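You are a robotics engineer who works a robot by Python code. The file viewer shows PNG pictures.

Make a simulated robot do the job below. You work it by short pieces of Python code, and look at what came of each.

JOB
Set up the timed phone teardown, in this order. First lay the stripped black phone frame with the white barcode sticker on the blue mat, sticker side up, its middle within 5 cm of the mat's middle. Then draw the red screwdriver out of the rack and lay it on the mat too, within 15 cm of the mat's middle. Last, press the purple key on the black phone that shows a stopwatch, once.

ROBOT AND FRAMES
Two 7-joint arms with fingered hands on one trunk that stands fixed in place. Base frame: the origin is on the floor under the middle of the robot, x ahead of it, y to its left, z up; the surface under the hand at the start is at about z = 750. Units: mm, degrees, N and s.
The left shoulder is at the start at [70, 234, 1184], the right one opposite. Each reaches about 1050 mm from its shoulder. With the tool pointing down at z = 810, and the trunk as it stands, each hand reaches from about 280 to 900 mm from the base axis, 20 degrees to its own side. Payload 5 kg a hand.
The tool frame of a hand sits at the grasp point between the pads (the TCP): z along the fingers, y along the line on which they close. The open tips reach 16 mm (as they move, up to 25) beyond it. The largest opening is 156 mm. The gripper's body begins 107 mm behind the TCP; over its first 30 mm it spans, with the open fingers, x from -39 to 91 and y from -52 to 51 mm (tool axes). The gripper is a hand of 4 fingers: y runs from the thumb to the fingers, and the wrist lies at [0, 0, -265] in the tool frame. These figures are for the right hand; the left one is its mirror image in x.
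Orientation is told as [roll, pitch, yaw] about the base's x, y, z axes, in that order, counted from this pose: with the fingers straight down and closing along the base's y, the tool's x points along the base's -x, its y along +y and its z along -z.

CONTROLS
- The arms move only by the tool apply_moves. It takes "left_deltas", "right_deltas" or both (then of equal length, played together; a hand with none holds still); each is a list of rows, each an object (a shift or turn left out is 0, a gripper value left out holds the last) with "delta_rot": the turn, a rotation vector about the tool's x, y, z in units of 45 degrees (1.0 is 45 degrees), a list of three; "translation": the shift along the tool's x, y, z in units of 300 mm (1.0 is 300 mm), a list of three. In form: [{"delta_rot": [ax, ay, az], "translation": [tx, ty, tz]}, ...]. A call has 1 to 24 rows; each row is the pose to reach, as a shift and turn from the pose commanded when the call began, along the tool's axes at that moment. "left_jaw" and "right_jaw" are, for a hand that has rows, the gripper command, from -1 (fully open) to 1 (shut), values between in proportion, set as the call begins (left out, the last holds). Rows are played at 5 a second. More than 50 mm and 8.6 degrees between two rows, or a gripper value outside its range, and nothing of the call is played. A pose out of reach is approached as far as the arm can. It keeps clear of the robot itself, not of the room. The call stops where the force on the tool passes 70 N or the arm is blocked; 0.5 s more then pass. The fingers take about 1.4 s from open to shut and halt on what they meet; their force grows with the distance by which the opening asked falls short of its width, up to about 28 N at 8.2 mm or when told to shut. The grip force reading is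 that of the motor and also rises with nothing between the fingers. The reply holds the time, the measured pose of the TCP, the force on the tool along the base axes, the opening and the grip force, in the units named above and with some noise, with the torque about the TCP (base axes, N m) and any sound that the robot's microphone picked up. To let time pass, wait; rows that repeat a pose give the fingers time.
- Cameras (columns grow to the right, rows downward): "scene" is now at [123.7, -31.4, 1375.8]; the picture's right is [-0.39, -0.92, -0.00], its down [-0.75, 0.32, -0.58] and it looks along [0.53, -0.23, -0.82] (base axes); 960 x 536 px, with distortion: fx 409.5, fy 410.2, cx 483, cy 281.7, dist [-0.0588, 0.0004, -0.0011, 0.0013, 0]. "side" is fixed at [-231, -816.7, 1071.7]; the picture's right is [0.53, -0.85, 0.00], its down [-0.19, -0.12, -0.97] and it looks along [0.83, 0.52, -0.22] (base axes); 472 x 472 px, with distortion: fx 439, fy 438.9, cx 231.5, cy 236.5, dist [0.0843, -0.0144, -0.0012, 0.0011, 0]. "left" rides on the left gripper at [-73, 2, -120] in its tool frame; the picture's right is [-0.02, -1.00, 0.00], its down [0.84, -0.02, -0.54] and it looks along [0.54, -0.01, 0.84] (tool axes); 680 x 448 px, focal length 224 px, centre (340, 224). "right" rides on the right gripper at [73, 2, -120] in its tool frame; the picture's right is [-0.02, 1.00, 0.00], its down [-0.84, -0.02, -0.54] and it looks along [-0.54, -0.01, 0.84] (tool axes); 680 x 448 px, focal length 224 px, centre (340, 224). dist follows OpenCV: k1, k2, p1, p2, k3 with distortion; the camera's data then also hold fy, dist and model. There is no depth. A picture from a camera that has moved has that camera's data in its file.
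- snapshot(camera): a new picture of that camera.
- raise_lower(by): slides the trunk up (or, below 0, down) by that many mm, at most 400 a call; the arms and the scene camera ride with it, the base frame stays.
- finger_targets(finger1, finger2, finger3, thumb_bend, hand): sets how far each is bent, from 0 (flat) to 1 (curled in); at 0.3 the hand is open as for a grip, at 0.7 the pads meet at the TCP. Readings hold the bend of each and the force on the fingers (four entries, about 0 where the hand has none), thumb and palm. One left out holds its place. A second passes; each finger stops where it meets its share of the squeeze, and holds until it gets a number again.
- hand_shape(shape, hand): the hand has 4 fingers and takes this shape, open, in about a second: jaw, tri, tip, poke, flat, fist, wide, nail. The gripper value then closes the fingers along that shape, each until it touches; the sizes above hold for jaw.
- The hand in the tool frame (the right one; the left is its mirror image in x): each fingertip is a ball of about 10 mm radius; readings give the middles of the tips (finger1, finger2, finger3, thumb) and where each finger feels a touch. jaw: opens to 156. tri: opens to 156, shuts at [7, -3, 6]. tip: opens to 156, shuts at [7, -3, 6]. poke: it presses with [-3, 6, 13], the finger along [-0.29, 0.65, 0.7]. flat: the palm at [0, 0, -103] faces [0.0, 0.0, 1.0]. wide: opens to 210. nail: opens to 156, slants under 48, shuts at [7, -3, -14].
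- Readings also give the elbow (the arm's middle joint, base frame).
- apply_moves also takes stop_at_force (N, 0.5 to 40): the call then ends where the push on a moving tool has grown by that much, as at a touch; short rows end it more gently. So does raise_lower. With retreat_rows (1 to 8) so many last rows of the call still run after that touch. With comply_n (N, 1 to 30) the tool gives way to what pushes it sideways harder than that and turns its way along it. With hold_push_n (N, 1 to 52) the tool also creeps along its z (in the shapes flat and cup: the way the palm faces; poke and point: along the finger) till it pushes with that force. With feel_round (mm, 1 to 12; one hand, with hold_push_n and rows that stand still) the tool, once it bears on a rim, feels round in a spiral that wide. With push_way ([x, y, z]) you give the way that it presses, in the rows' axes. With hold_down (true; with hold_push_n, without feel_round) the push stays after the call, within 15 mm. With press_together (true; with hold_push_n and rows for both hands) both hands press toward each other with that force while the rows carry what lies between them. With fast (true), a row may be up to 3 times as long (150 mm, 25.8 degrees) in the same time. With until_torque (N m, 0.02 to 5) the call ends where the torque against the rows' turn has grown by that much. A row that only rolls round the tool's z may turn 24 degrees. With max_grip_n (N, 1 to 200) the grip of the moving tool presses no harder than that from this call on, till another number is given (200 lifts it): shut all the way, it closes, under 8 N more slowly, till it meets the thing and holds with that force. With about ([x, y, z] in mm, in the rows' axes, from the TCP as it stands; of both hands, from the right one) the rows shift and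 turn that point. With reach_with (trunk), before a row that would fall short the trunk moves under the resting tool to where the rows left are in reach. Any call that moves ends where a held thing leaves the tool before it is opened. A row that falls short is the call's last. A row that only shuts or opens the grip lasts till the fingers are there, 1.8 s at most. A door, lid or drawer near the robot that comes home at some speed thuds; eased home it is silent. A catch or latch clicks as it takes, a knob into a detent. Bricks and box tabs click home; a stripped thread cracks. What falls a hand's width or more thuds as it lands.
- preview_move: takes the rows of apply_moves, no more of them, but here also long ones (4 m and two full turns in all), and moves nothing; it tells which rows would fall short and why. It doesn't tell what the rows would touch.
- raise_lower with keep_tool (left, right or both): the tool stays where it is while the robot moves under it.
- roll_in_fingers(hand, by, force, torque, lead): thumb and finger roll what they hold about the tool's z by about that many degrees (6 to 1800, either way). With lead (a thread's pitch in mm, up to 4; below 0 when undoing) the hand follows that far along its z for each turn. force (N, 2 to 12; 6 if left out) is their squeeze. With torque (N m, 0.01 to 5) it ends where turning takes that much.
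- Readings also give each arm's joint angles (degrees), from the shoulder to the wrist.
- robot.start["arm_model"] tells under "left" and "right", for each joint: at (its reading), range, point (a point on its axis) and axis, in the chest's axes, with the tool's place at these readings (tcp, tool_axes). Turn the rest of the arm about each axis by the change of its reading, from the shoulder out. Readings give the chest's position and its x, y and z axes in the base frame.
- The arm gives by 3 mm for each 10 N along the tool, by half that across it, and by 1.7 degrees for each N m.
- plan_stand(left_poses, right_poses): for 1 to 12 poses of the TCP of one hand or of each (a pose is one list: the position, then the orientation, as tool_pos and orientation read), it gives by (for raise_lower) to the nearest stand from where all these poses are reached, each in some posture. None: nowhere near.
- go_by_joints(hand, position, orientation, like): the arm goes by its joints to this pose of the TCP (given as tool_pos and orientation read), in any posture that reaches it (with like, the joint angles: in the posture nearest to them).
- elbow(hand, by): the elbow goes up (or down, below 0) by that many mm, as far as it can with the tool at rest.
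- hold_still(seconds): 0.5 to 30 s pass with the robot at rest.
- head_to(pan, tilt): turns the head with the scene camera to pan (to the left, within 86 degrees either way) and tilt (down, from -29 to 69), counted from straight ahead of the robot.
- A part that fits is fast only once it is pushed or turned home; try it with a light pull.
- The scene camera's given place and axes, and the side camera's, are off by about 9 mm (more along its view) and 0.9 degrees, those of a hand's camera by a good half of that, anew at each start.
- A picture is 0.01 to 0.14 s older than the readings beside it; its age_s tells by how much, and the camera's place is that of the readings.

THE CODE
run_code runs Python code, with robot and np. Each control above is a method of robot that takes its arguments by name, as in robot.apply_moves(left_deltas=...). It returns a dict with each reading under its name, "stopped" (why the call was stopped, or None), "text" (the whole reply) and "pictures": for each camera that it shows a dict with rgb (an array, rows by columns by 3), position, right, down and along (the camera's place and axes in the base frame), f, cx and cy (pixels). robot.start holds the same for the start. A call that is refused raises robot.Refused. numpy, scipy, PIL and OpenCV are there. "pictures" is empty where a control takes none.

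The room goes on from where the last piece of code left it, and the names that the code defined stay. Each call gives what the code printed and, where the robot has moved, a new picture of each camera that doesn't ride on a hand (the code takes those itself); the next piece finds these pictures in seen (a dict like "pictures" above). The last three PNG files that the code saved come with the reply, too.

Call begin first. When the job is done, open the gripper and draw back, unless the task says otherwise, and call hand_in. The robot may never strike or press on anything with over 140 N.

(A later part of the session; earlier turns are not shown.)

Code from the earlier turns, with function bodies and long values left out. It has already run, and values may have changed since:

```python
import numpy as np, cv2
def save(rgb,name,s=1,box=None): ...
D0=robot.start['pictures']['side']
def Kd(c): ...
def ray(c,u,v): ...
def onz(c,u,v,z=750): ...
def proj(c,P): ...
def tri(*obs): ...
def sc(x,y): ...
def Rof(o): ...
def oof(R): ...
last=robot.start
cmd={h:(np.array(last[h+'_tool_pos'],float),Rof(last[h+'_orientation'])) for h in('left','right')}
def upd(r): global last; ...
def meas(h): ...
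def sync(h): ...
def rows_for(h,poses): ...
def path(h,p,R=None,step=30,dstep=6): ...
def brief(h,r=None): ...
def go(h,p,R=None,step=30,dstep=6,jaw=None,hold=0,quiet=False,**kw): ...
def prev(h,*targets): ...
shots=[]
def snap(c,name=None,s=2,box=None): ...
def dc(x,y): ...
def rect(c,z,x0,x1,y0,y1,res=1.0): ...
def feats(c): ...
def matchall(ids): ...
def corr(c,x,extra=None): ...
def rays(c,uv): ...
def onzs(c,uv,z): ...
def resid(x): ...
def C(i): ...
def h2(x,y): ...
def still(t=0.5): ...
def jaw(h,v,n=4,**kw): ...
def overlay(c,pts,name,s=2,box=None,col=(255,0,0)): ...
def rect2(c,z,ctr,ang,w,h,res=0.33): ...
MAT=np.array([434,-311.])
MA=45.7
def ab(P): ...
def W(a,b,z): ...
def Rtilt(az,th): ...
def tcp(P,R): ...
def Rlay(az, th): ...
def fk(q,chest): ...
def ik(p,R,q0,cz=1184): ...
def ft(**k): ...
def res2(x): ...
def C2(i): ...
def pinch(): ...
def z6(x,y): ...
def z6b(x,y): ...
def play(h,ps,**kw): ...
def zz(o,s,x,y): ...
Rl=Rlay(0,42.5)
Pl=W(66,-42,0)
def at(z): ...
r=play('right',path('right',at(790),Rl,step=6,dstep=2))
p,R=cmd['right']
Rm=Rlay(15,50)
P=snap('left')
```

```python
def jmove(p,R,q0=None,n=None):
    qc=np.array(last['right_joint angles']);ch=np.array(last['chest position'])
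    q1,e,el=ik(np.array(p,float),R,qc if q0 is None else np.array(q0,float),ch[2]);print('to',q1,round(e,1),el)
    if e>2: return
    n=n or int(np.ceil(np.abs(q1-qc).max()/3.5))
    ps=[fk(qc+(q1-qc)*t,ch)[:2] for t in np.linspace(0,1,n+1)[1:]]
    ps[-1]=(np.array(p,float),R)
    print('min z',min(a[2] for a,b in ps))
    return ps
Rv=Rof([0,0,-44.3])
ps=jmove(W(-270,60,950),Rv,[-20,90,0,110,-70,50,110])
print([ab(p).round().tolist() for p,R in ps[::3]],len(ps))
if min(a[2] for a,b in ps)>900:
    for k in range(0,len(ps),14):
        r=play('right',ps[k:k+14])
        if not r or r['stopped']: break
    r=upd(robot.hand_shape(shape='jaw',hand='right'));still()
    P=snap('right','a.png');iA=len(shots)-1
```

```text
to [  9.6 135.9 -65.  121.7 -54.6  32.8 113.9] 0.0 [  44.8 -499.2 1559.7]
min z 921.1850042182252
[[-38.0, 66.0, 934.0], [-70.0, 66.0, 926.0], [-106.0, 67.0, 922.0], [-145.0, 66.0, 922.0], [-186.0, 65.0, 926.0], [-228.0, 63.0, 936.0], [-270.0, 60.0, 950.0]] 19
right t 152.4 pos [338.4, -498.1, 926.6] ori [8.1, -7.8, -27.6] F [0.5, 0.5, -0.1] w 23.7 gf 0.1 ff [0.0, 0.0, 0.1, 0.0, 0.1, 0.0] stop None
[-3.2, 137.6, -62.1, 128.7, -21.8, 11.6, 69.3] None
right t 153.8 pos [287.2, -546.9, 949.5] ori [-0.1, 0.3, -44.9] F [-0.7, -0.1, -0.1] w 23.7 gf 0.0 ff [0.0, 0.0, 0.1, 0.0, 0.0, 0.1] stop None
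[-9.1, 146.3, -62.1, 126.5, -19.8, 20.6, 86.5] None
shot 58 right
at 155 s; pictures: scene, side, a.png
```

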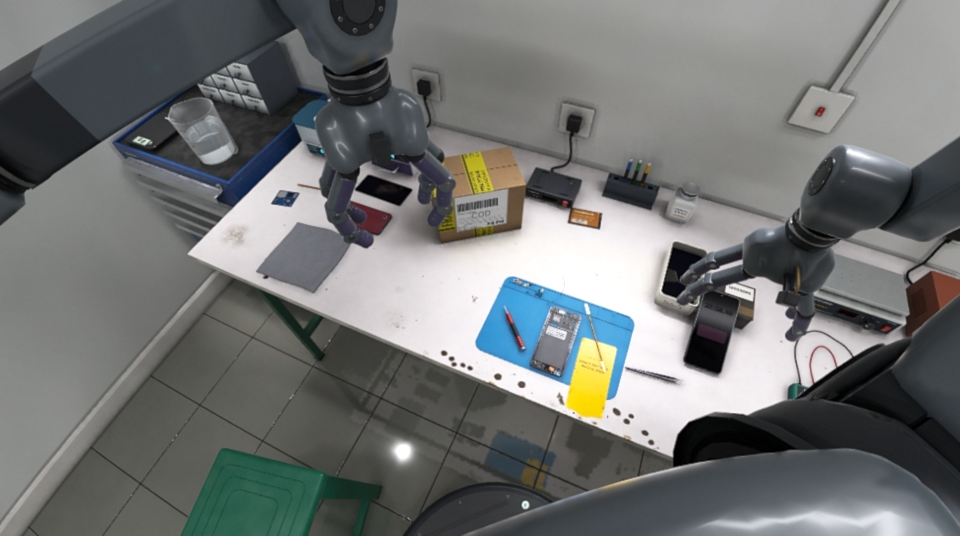

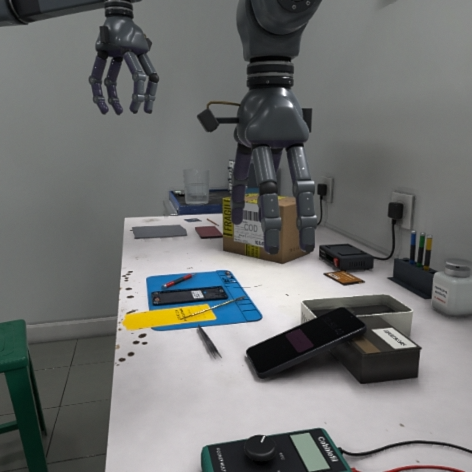

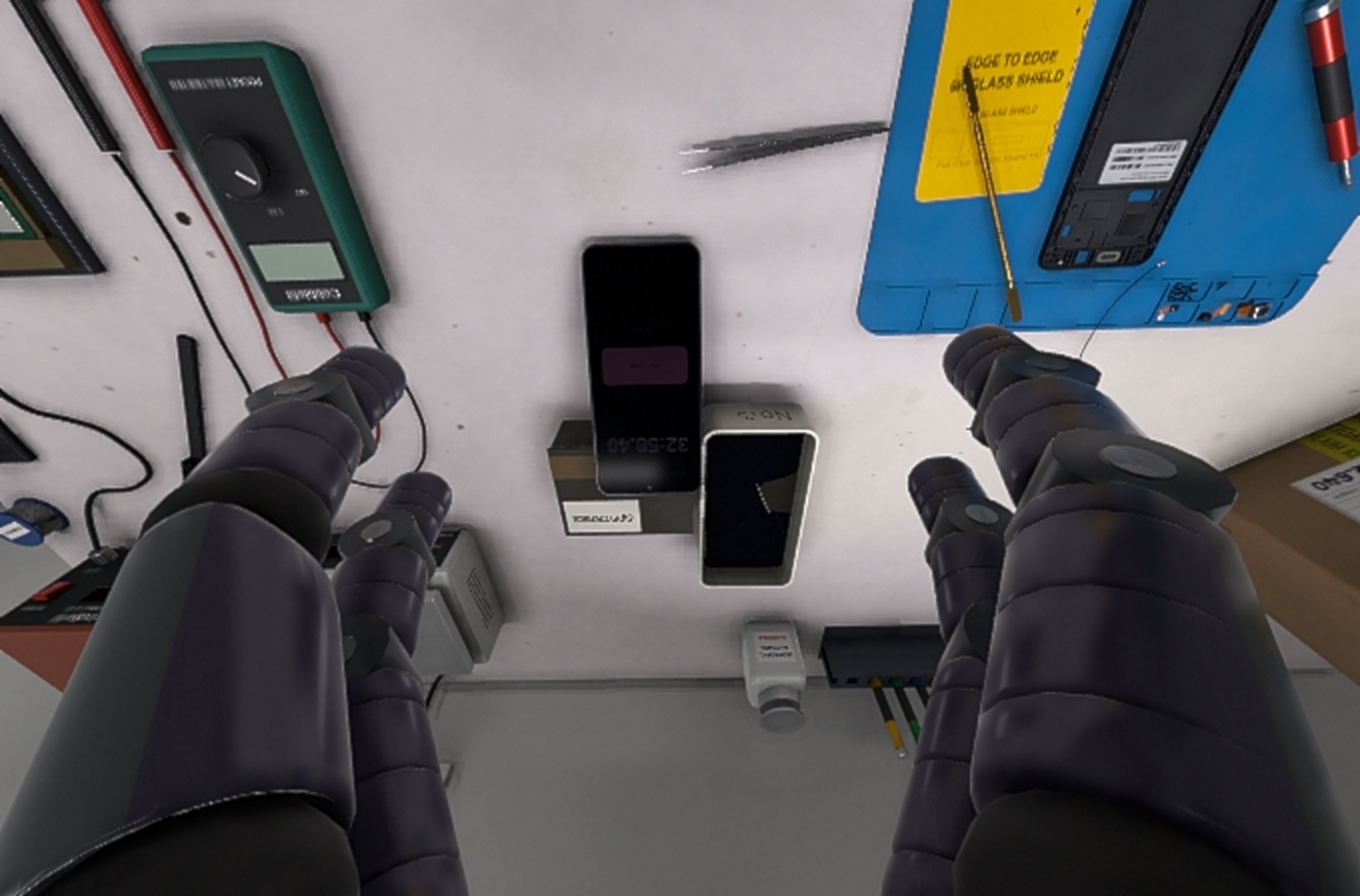

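```python
r=upd(robot.elbow(hand='right',by=-150));print(r['right_elbow'],r['right_joint angles'],r['stopped'])
r=upd(robot.raise_lower(by=-130,keep_tool='right'));print(r['right_joint angles'],r['right_elbow'],r['chest position'],r['left_tool_pos'],r['stopped'])
sync('left');sync('right')
go('right',W(-290,100,890),Rv,step=15);still();P=snap('right');iB=len(shots)-1
def bright(rgb,g=0.5): return (255*(np.asarray(rgb)/255.)**g).astype(np.uint8)
save(bright(P['rgb']),'a.png',5,(240,60,440,290))
go('right',W(-240,130,900),Rv,step=15);still();P=snap('right');iC=len(shots)-1
save(bright(P['rgb']),'b.png',5,(160,20,360,250))
P=snap('side');iD=len(shots)-1;save(bright(P['rgb']),'c.png',7,(235,285,425,395))
print(last['right_joint angles'])
```

```text
[-70.6, -535.9, 1444.6] [50.6, 126.1, -83.9, 119.8, -82.2, 56.2, 127.2] None
[55.6, 136.0, -71.8, 123.1, -72.9, 71.6, 122.8] [-114.4, -501.9, 1336.2] [0.9, -0.2, 1199.9] [516.8, -57.2, 1002.4] None
right t 162.3 pos [301.9, -590.2, 889.3] ori [-0.1, 0.2, -44.6] F [0.3, 0.5, 1.3] w 155.8 gf 0.0 ff [0.1, 0.0, 0.1, 0.1, 0.1, 0.0] stop None
shot 59 right
right t 164.0 pos [356.6, -572.3, 898.2] ori [-0.1, 0.3, -44.1] F [-0.6, -0.3, 0.6] w 155.8 gf 0.1 ff [0.1, 0.0, 0.0, 0.0, 0.0, 0.0] stop None
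shot 60 right
shot 61 side
[50.5, 121.0, -70.0, 111.5, -76.7, 69.6, 125.7]
at 165 s; pictures: scene, side, a.png, b.png, c.png
```

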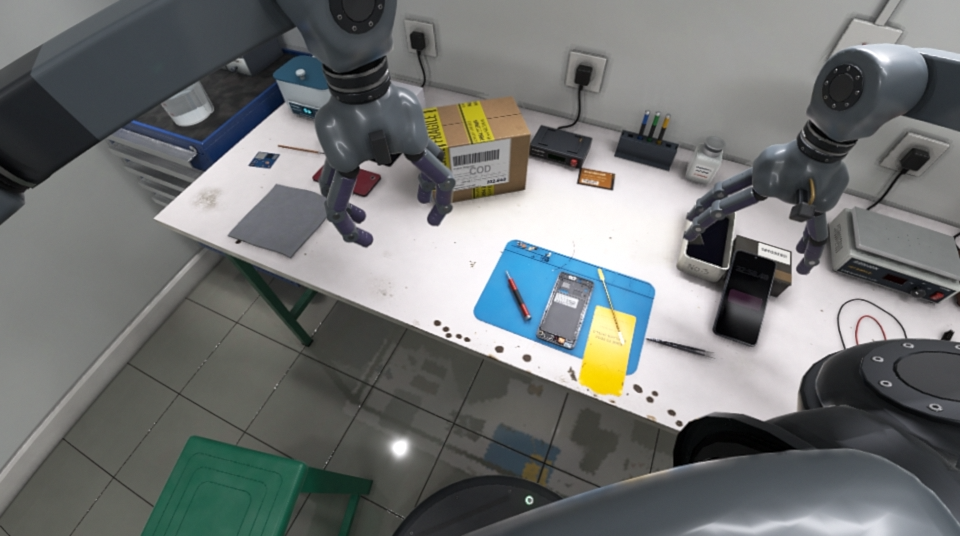

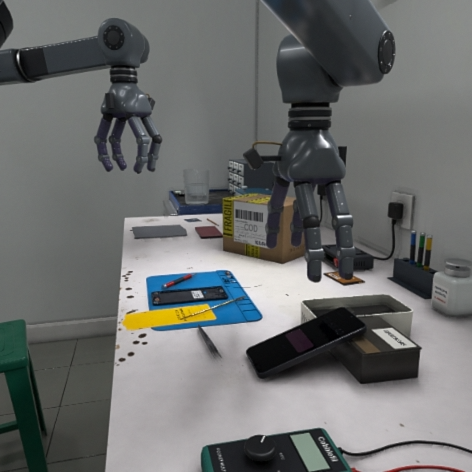

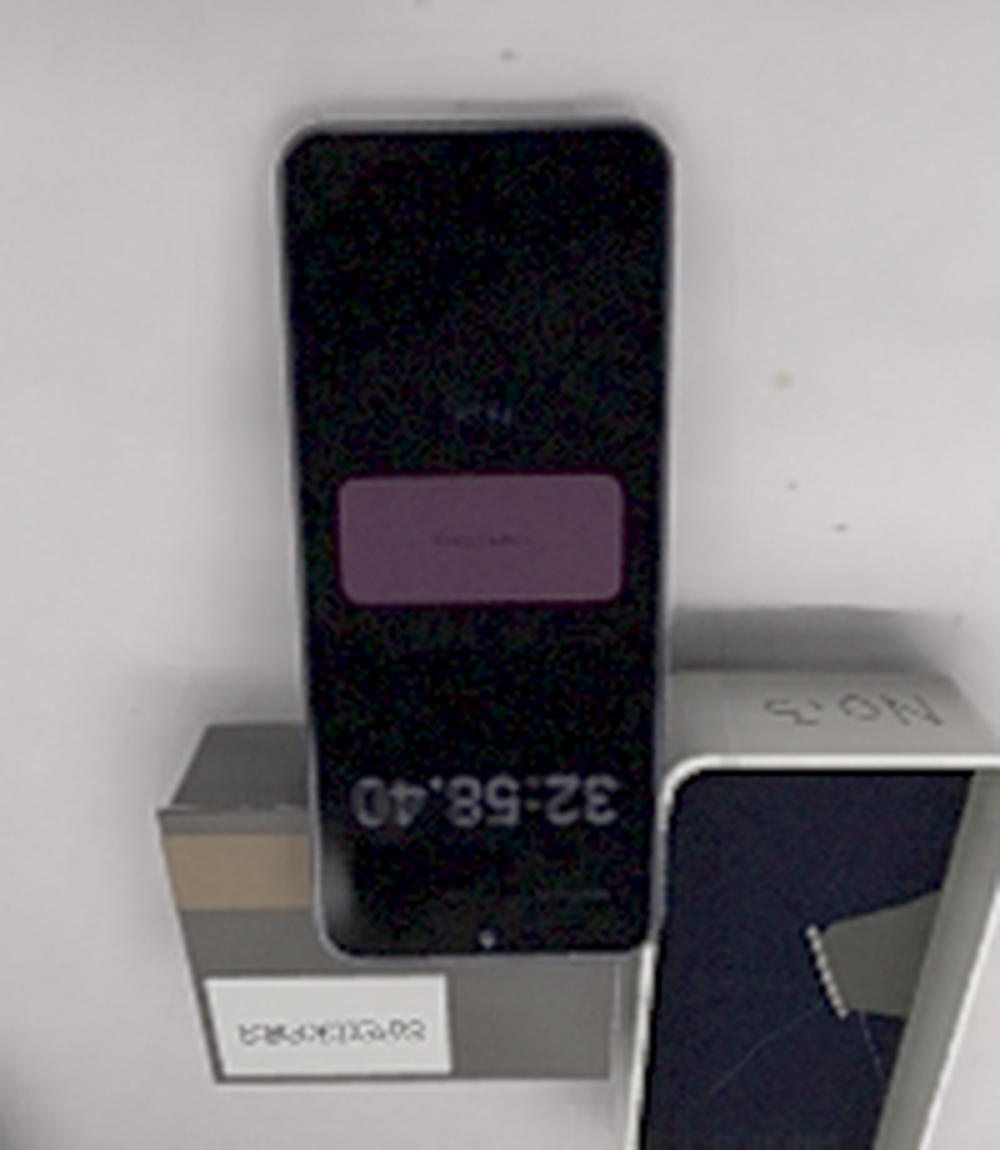

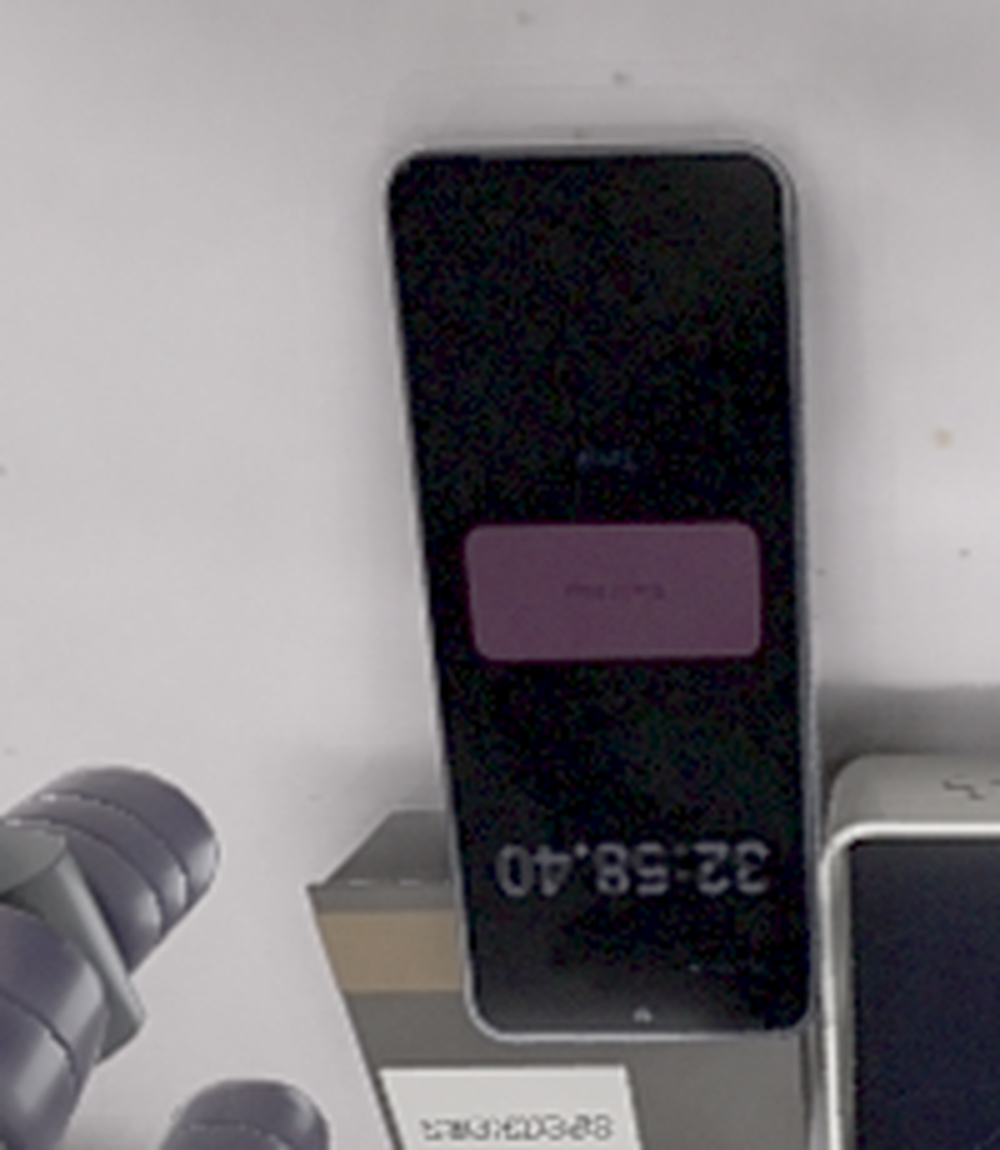

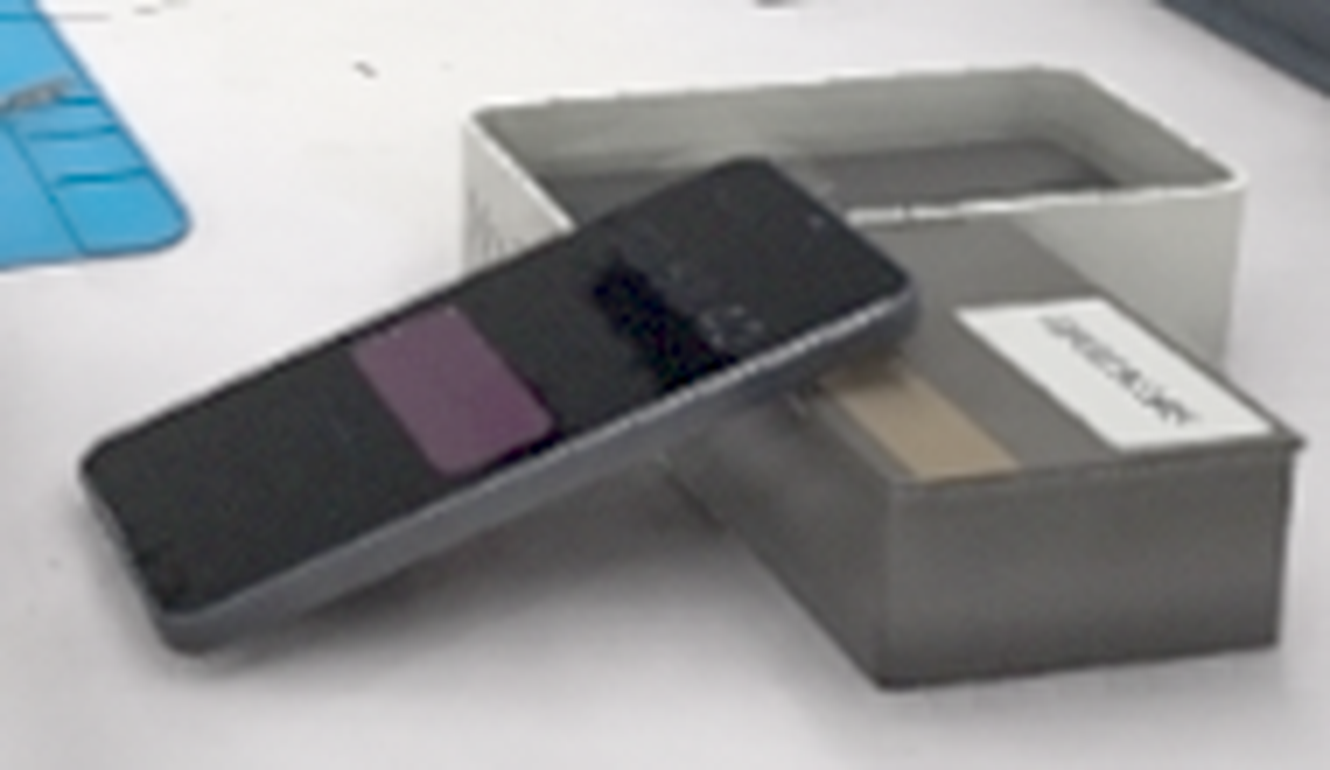

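```python
a_=lambda x,y:zz((240,60),5,x,y);b_=lambda x,y:zz((160,20),5,x,y);d_=lambda x,y:zz((235,285),7,x,y)
pts={}
for n,(A,B,D) in dict(key=((481,540),(614,591),(452,390)),cam=((487,938),(642,1015),(818,219)),k1=((338,478),(464,524),(445,480)),k2=((624,474),(760,520),(348,345)),k3=((622,602),(760,657),(457,303)),k4=((344,606),(480,662),(557,427)),bot=((474,128),(585,155),(125,535))).items():
    x,e=tri((C2(iB),*a_(*A)),(C2(iC),*b_(*B)),(C2(iD),*d_(*D)));x2,e2=tri((C2(iB),*a_(*A)),(C2(iC),*b_(*B)));pts[n]=x;print(n,x,ab(x),e,ab(x2))
Pm=np.array(list(pts.values()));n=np.linalg.svd(Pm-Pm.mean(0))[2][2];n*=np.sign(n[2]);np.set_printoptions(precision=3);print(n,np.degrees(np.arccos(n[2])),np.degrees(np.arctan2(n[1],n[0])));np.set_printoptions(precision=1)
KEY=pts['key'];KN=n
go('right',W(-270,90,920),Rv,step=15)
r=upd(robot.hand_shape(shape='poke',hand='right'));print(r['right_fingertips'],r['right_bend']);still();print(last['right_fingertips'])
snap('right','a.png');save(bright(snap('side')['rgb'],.7),'b.png',5,(200,130,420,390))
```

```text
key [ 302.  -593.2  785.4] [-294.1  102.6  785.4] [0.4, 0.3, 0.4] [-294.5  103.3  783.6]
cam [ 357.5 -649.3  814.9] [-295.5  181.5  814.9] [0.4, 0.5, 0.4] [-296.   183.6  812.2]
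k1 [ 273.7 -604.5  781.6] [-322.    90.3  781.6] [0.7, 0.4, 0.5] [-322.8   91.1  778.9]
k2 [ 314.  -564.3  782.9] [-265.1   91.   782.9] [0.8, 0.6, 0.6] [-265.2   92.3  778.2]
k3 [ 330.3 -581.7  790.3] [-266.1  114.8  790.3] [0.2, 0.2, 0.3] [-266.2  115.2  789.8]
k4 [ 290.5 -620.9  790. ] [-322.   113.8  790. ] [0.9, 0.8, 1.0] [-323.4  115.8  785.4]
bot [ 253.2 -543.7  761.6] [-292.8   33.1  761.6] [0.6, 0.6, 0.2] [-293.5   32.9  756.2]
[-0.248  0.229  0.941] 19.721036125244982 137.17885575685847
right t 165.8 pos [308.8, -566.5, 918.6] ori [0.0, 0.1, -44.1] F [-0.5, 0.5, 0.4] w 155.8 gf 0.2 ff [0.1, 0.0, 0.1, 0.1, 0.0, 0.1] stop None
[[22.1, 10.1, -38.9], [-22.1, 11.0, -38.0], [-22.0, -10.9, -37.7], [2.4, 4.7, 7.2]] [0.82, 0.8, 0.81, 0.29]
[[21.9, 12.3, -38.7], [-21.6, 14.1, -40.0], [-21.6, -13.5, -38.2], [-0.3, 0.0, 7.0]]
shot 62 right
shot 63 side
at 168 s; pictures: scene, side, a.png, b.png
```

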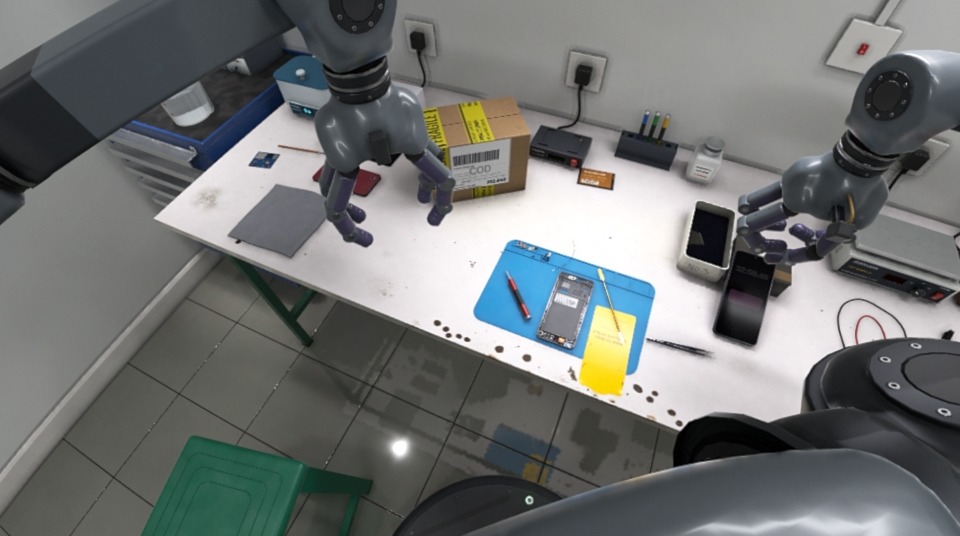

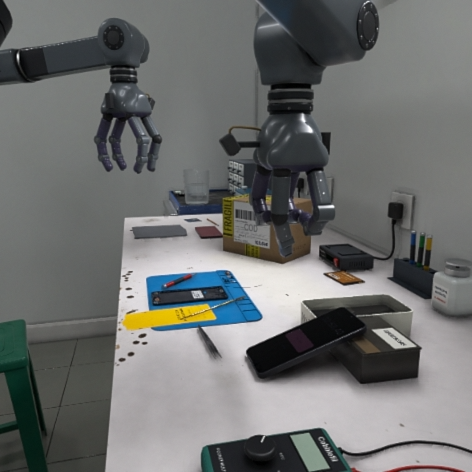

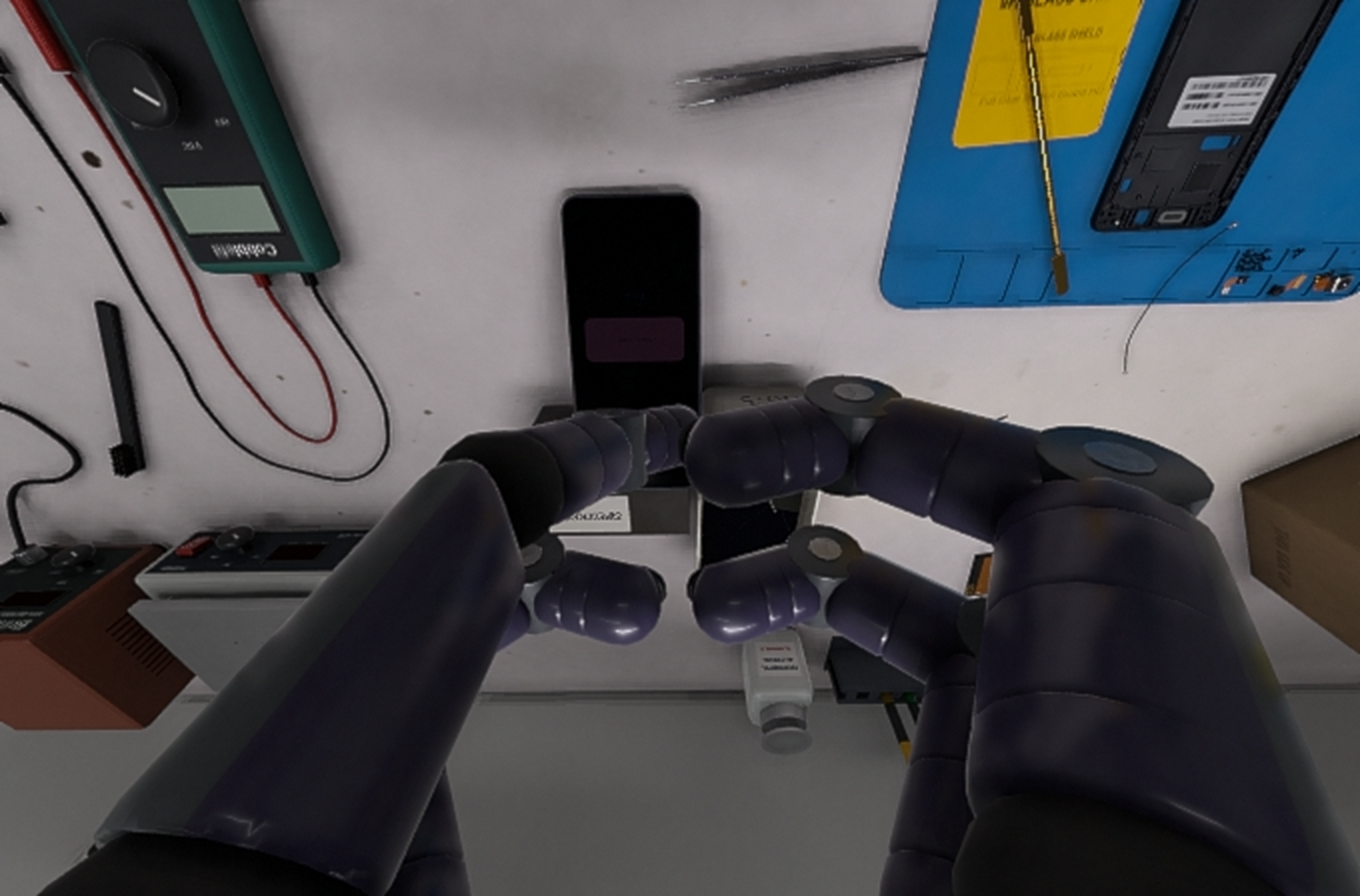

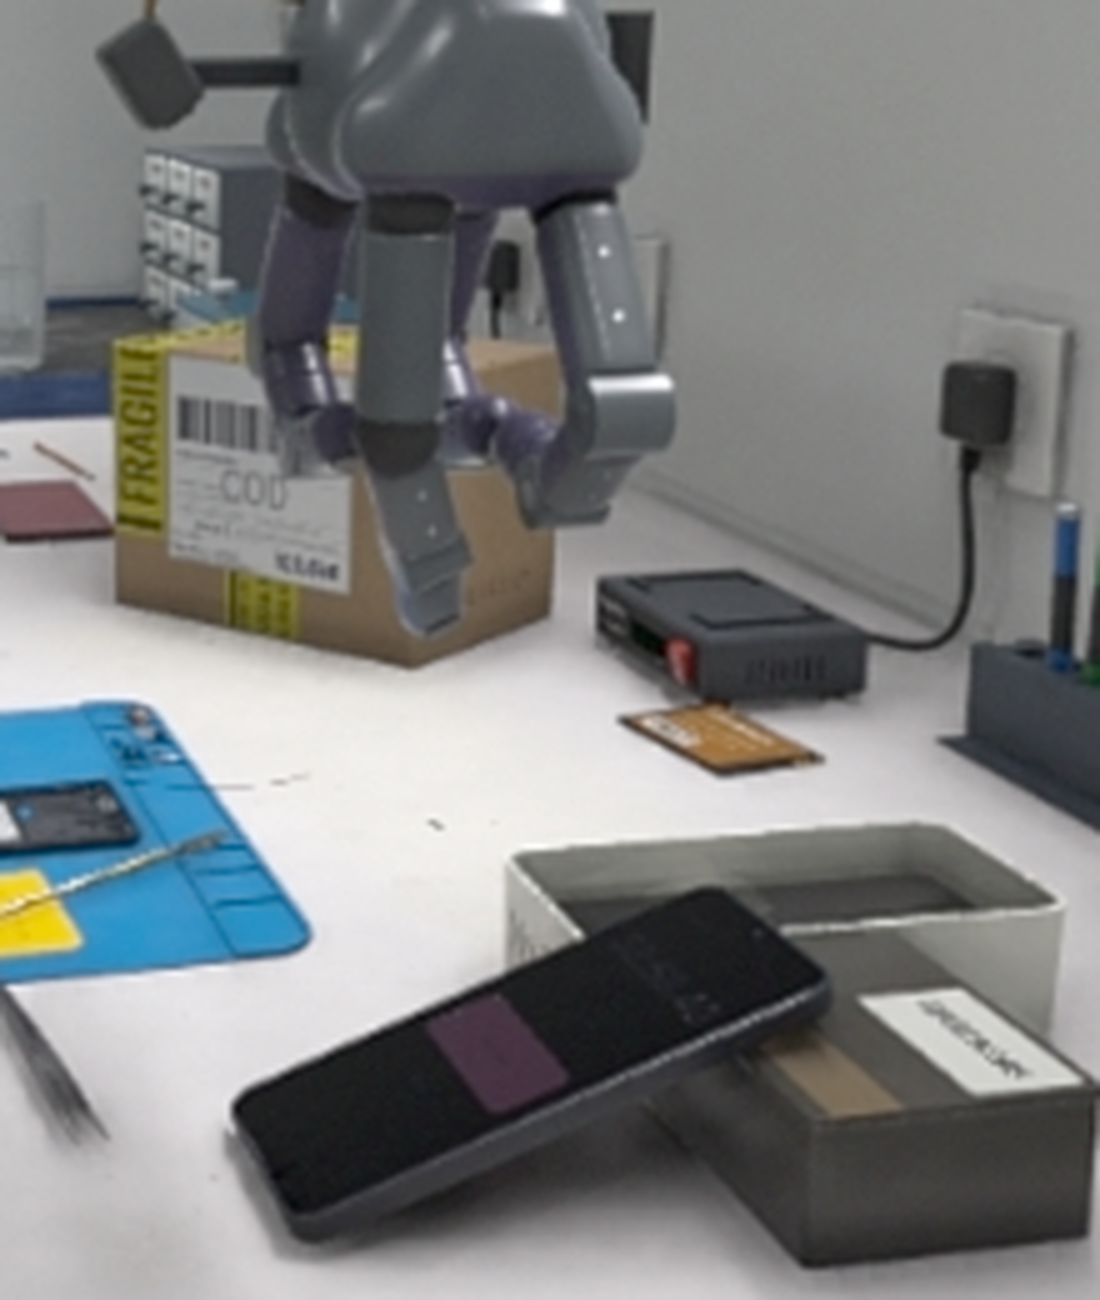

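```python
zk=-KN; xk=np.array([KN[0],KN[1],0]);xk=xk-(xk@zk)*zk;xk/=np.linalg.norm(xk)
Rk=np.stack([xk,np.cross(zk,xk),zk],1);print(oof(Rk))
TIP=np.array([-1,1,18.])
def atk(d): return KEY+KN*d-Rk@TIP
prev('right',(atk(80),Rk),(atk(12),Rk),(atk(-6),Rk))
go('right',atk(80),Rk,step=12,dstep=3);print(last['right_joint angles'])
go('right',atk(30),step=8,stop_at_force=3)
go('right',atk(12),step=4,stop_at_force=2);still()
p,R=meas('right');print('tip rel key',Rk.T@(p+R@np.array(last['right_fingertips'][3])-KEY),last['right_fingertips'],last['right_joint angles'])
P=snap('right');save(bright(P['rgb']),'a.png',4,(220,60,460,330))
P=snap('side');save(bright(P['rgb'],.6),'b.png',7,(215,255,405,395))
```

```text
[  0.  -19.7 -42.8]
every row is in reach
right fingertips at the last pose, as now bent (base frame): [[280.0, -557.0, 825.0], [311.0, -584.0, 841.0], [293.0, -604.0, 840.0], [298.0, -591.0, 789.0]]
right t 169.7 pos [274.0, -570.0, 875.5] ori [-0.1, -19.8, -42.9] F [0.2, -0.3, 0.0] w 0.2 gf 0.1 ff [0.0, 0.0, 0.0, 0.0, 0.1, 0.0] stop None
[56.5, 144.1, -86.0, 133.7, -95.4, 43.9, 130.2]
right t 172.2 pos [286.2, -581.0, 829.1] ori [-0.1, -19.7, -42.9] F [-0.7, -1.3, -0.3] w 0.2 gf 0.0 ff [0.0, 0.1, 0.0, 0.0, 0.1, 0.0] stop None
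right t 173.6 pos [291.1, -585.1, 812.5] ori [-0.1, -19.7, -42.9] F [0.0, 0.4, 0.1] w 0.2 gf 0.1 ff [0.0, 0.0, 0.0, 0.0, 0.0, 0.0] stop None
tip rel key [  3.   -1.7 -22.7] [[21.6, 12.4, -40.8], [-21.6, 14.1, -40.0], [-21.6, -13.5, -38.2], [-0.3, 0.0, 7.0]] [55.3, 133.3, -90.9, 127.2, -104.1, 40.0, 137.6]
shot 64 right
shot 65 side
at 174 s; pictures: scene, side, a.png, b.png
```

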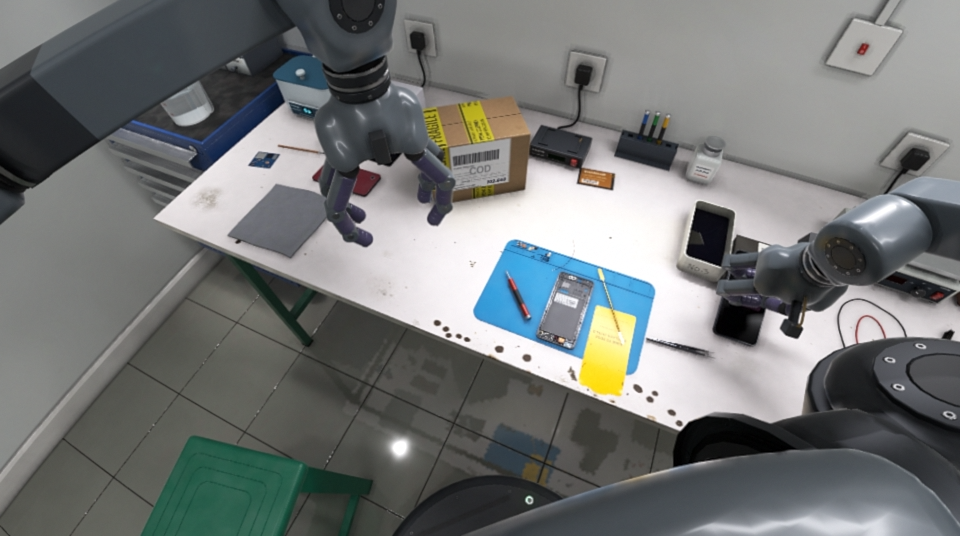

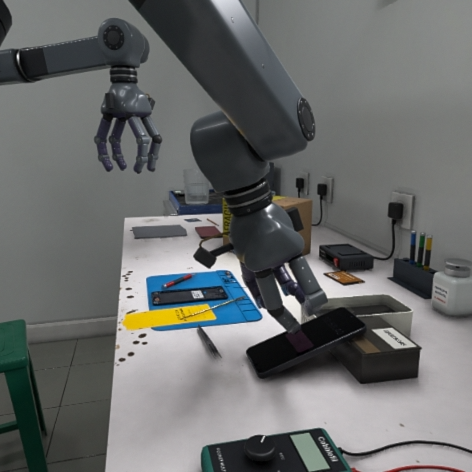

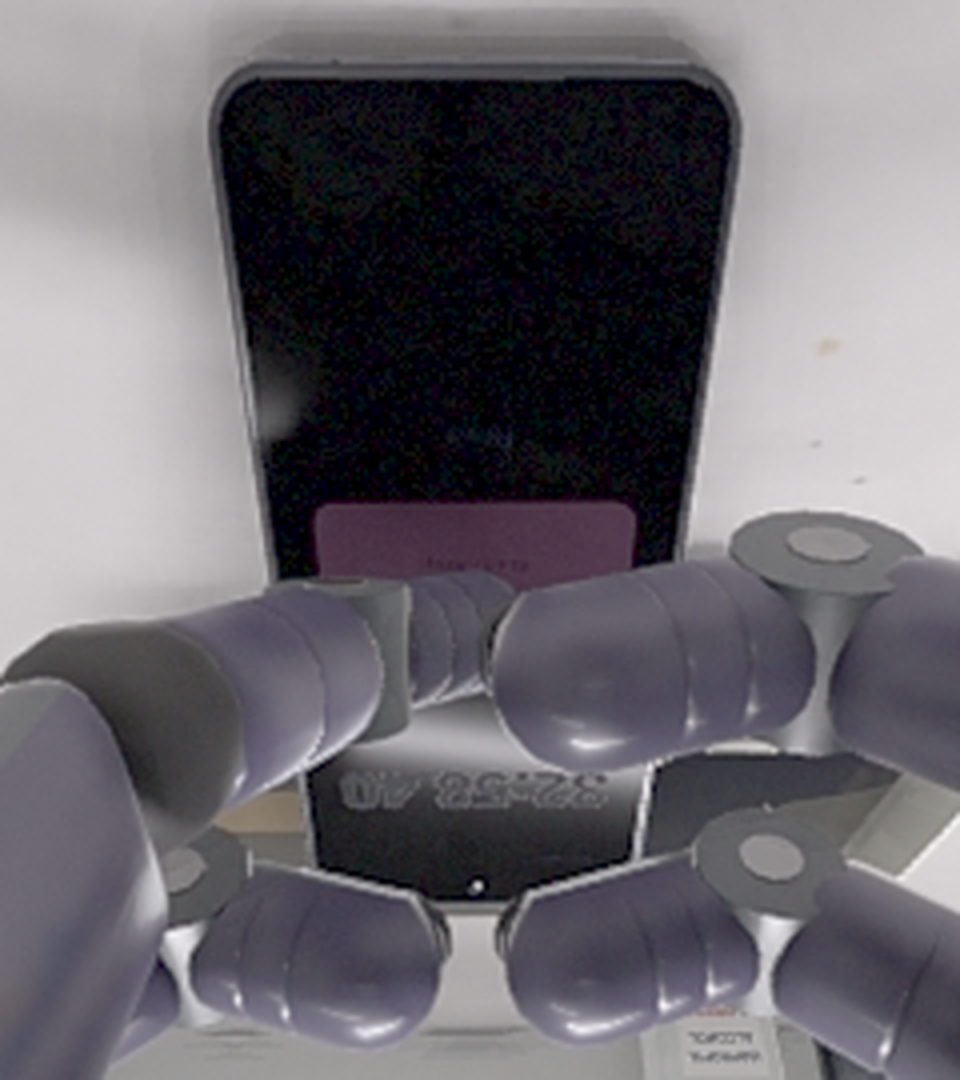

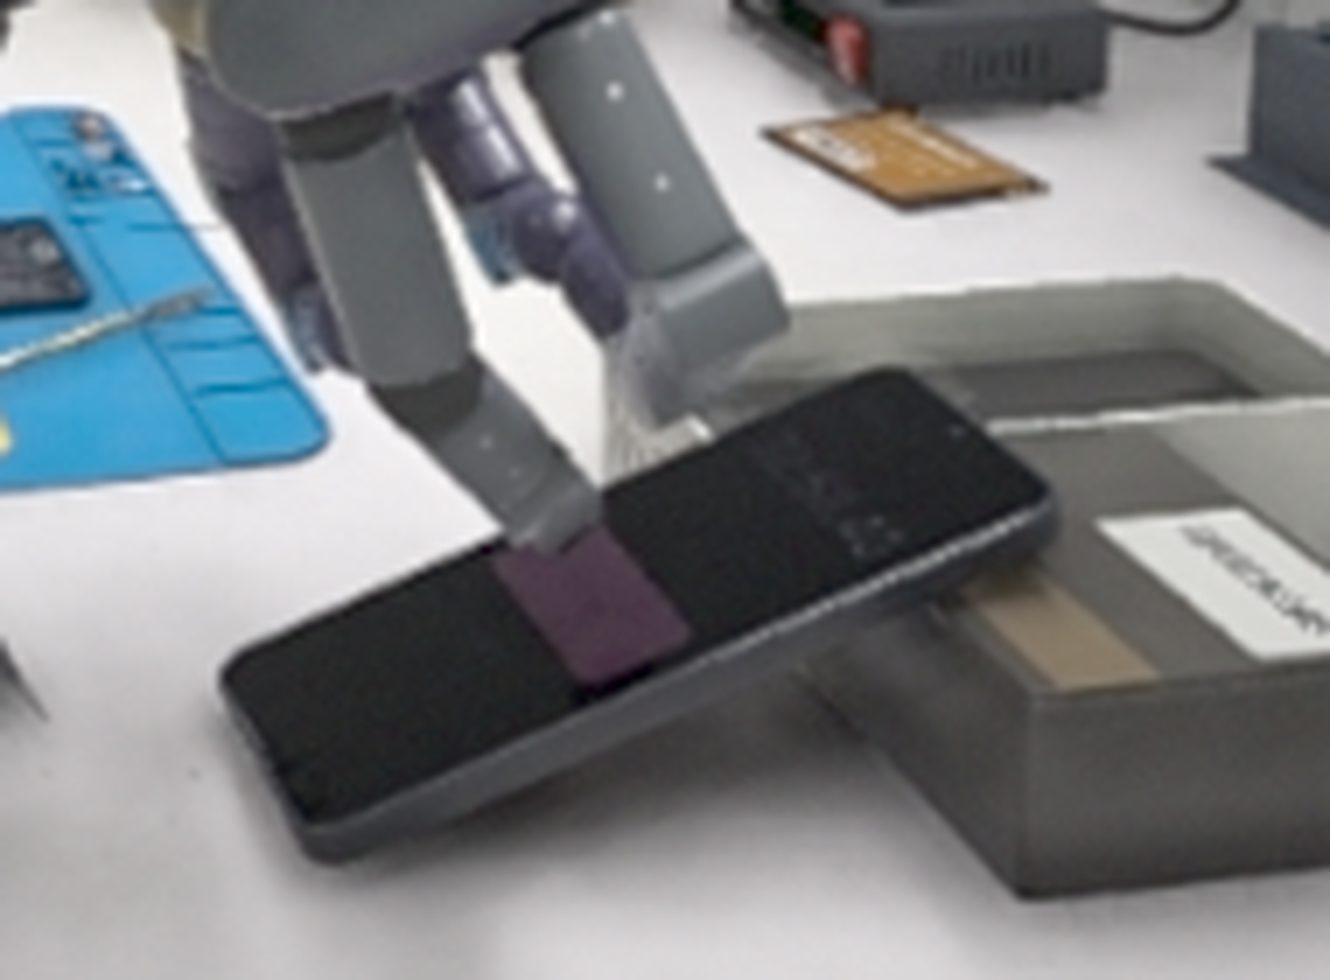

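```python
go('right',cmd['right'][0]-Rk[:,0]*2.5,step=2,hold=1); still()
before=snap('side')
rows=[dict(translation=[0,0,d/300],delta_rot=[0,0,0]) for d in [2,4,6]+list(np.arange(7,22.5,1.0))]
rows+=[dict(translation=[0,0,d/300],delta_rot=[0,0,0]) for d in(-3,-10,-18)]
print(len(rows))
r=upd(robot.apply_moves(right_deltas=rows,stop_at_force=6,retreat_rows=3)); print(r['text']); sync('right')
p,R=meas('right');print('tip rel key',Rk.T@(p+R@TIP-KEY))
P=snap('right');save(bright(P['rgb']),'a.png',4,(220,60,460,330))
P=snap('side');save(bright(P['rgb'],.6),'b.png',7,(215,255,405,395))
```

```text
right t 174.7 pos [293.3, -586.5, 813.6] ori [-0.1, -19.7, -42.9] F [1.3, 0.3, 0.5] w 0.2 gf 0.2 ff [0.0, 0.0, 0.0, 0.1, 0.1, 0.1] stop None
shot 66 side
22
time: 179.5
left_tool_pos: [516.3, -57.1, 1002.3]
left_orientation: [-0.2, 0.0, -0.1]
left_contact_force: [-0.8, 0.8, 0.5]
left_moment: [0.0, -0.03, -0.01]
left_grip_width: 72.3
left_gripper_force: 0.1
left_shape: jaw
left_bend: [0.52, 0.52, 0.51, 0.51]
left_finger forces: [0.0, 0.0, 0.1, 0.0, 0.0, 0.0]
left_fingertips: [[-21.4, 46.1, 6.4], [21.5, 46.9, 4.6], [21.8, -45.9, 6.0], [-22.1, -46.1, 5.7]]
left_joint angles: [92.0, 24.1, -83.6, 93.4, -87.7, 97.0, -20.6]
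left_elbow: [402.4, 348.5, 1212.3]
right_tool_pos: [286.6, -581.0, 839.3]
right_orientation: [0.0, -19.9, -42.8]
right_contact_force: [0.1, -0.1, -1.3]
right_moment: [-0.02, 0.0, 0.05]
right_grip_width: 0.2
right_gripper_force: 0.1
right_shape: poke
right_bend: [0.81, 0.8, 0.8, 0.3]
right_finger forces: [0.0, 0.0, 0.1, 0.0, 0.0, 0.0]
right_fingertips: [[21.6, 12.4, -40.8], [-21.6, 14.1, -40.0], [-21.6, -13.5, -38.2], [-0.3, 0.0, 7.0]]
right_joint angles: [55.0, 137.4, -88.5, 129.5, -100.2, 41.2, 134.5]
right_elbow: [-124.6, -494.4, 1334.6]
right joints allow a turn about the tool's z of: [40.0, -310.0]
a touch in row 14; it went on from row 20
trunk travel left (down, up): [-583.0, 357.0]
chest position: [0.2, 0.7, 1197.1]
chest axes: [[1.0, 0.0, 0.0002], [0.0, 1.0, -0.0002], [-0.0002, 0.0002, 1.0]]
head pan, tilt: [-23.0, 54.7]
heard: click
tip rel key [ -0.8  -0.5 -39.4]
shot 67 right
shot 68 side
at 179 s; pictures: scene, side, a.png, b.png
```

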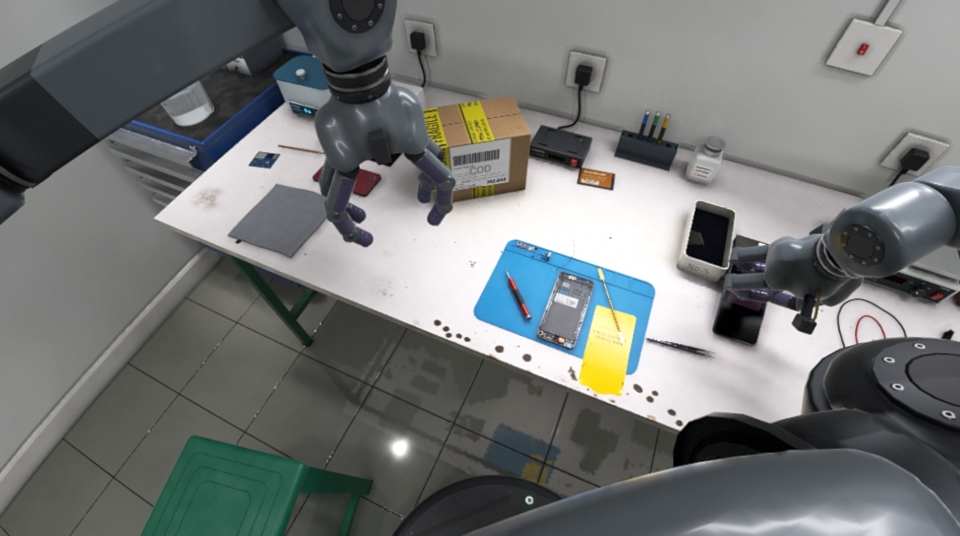

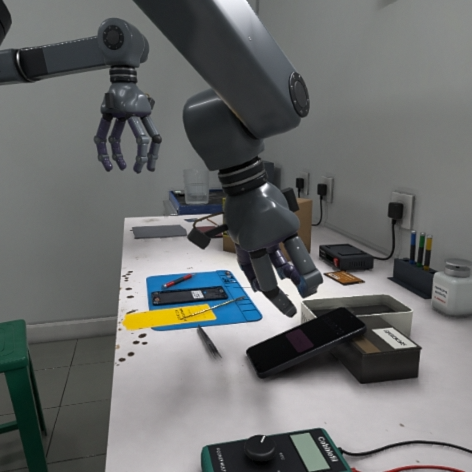

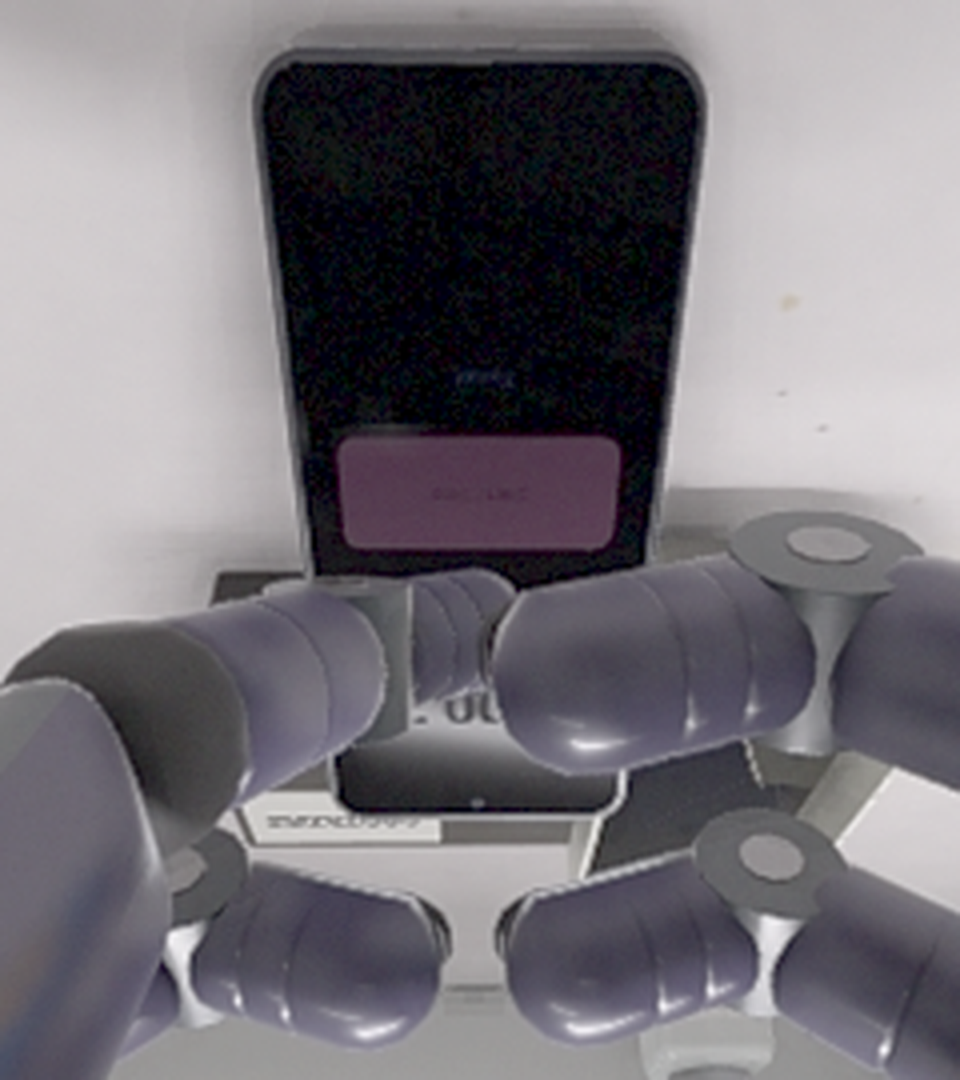

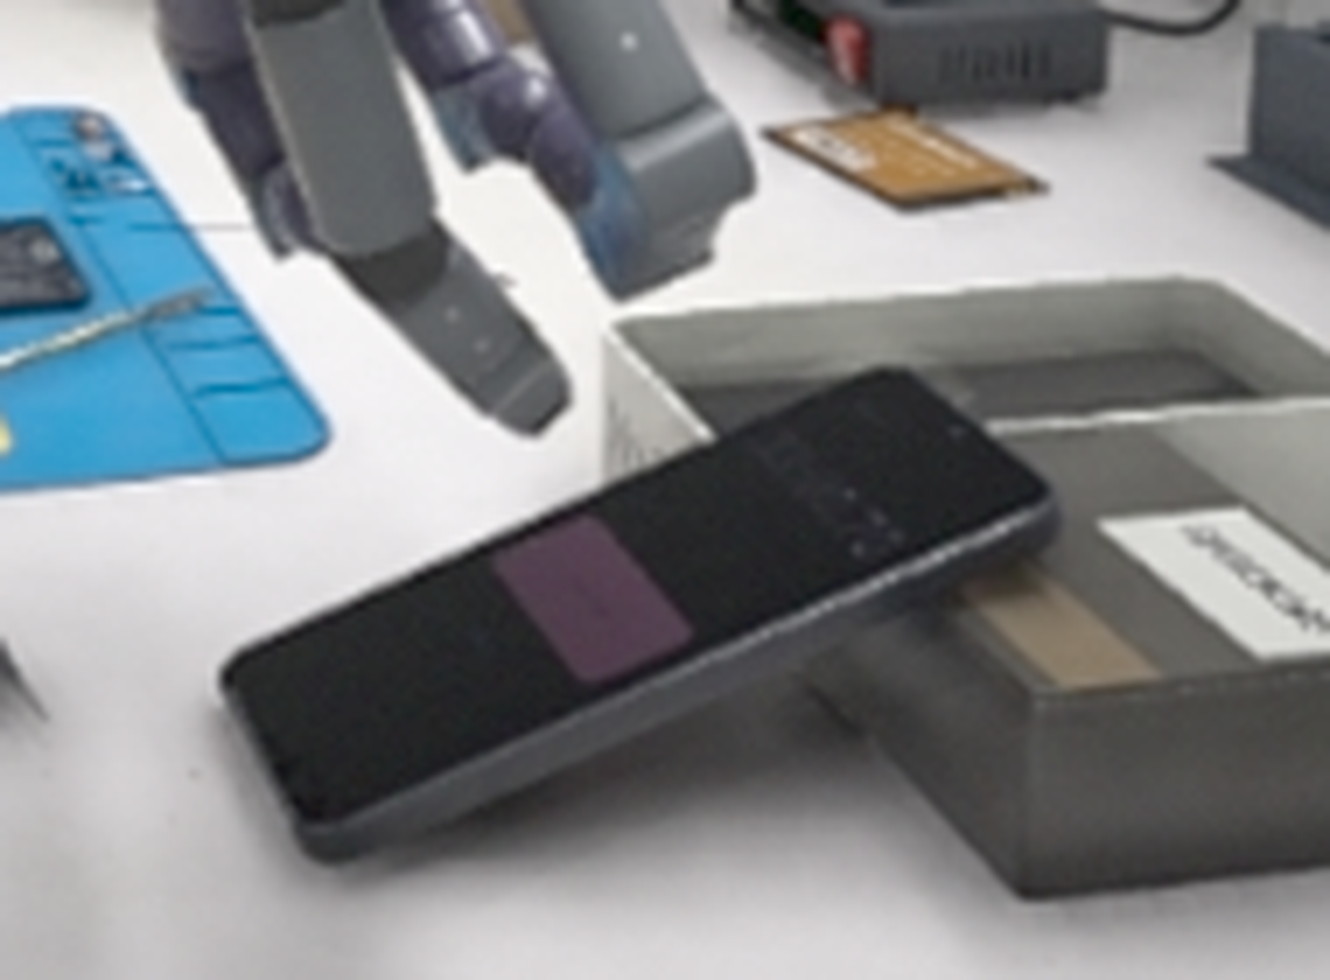

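```python
go('right',W(-280,100,925),Rv,step=12,dstep=3)
r=upd(robot.hand_shape(shape='jaw',hand='right'));still()
P1=snap('right');t1=last['time'];still(3);P2=snap('right');print(t1,last['time'])
def disp(P):
    u,v=proj(C2(P),(KEY+pts['cam'])/2)[0].astype(int)
    return bright(P['rgb'][v-55:v+45,u-50:u+50][::-1,::-1])
save(np.hstack([disp(P1),disp(P2)]),'a.png',7)
go('right',W(-270,120,1000),Rv,step=20)
jaw('left',-1,5); still()
P=snap('scene');save(rect2(C2(P),755,MAT,MA,400,300),'c.png')
P=snap('side');save(np.hstack([D0['rgb'][150:],P['rgb'][150:]]),'b.png',2)
```

```text
right t 181.5 pos [310.3, -581.1, 923.9] ori [-0.2, -0.1, -44.2] F [-0.5, 0.2, -0.1] w 0.2 gf 0.0 ff [0.0, 0.0, 0.0, 0.0, 0.0, 0.0] stop None
shot 69 right
shot 70 right
182.9 185.9
right t 187.0 pos [332.1, -587.9, 997.7] ori [-0.2, -0.1, -44.2] F [0.0, 0.8, 0.6] w 154.4 gf 0.1 ff [0.0, 0.0, 0.0, 0.0, 0.0, 0.1] stop None
-1 155.6 [[-22.8, 87.8, 5.7], [22.2, 88.0, 6.7], [22.4, -86.6, 5.5], [-21.6, -87.6, 5.9]] [0.3, 0.3, 0.3, 0.3] [0.0, 0.0, 0.0, 0.0, 0.1, 0.0] None
shot 71 scene
shot 72 side
at 190 s; pictures: scene, side, a.png, c.png, b.png
```

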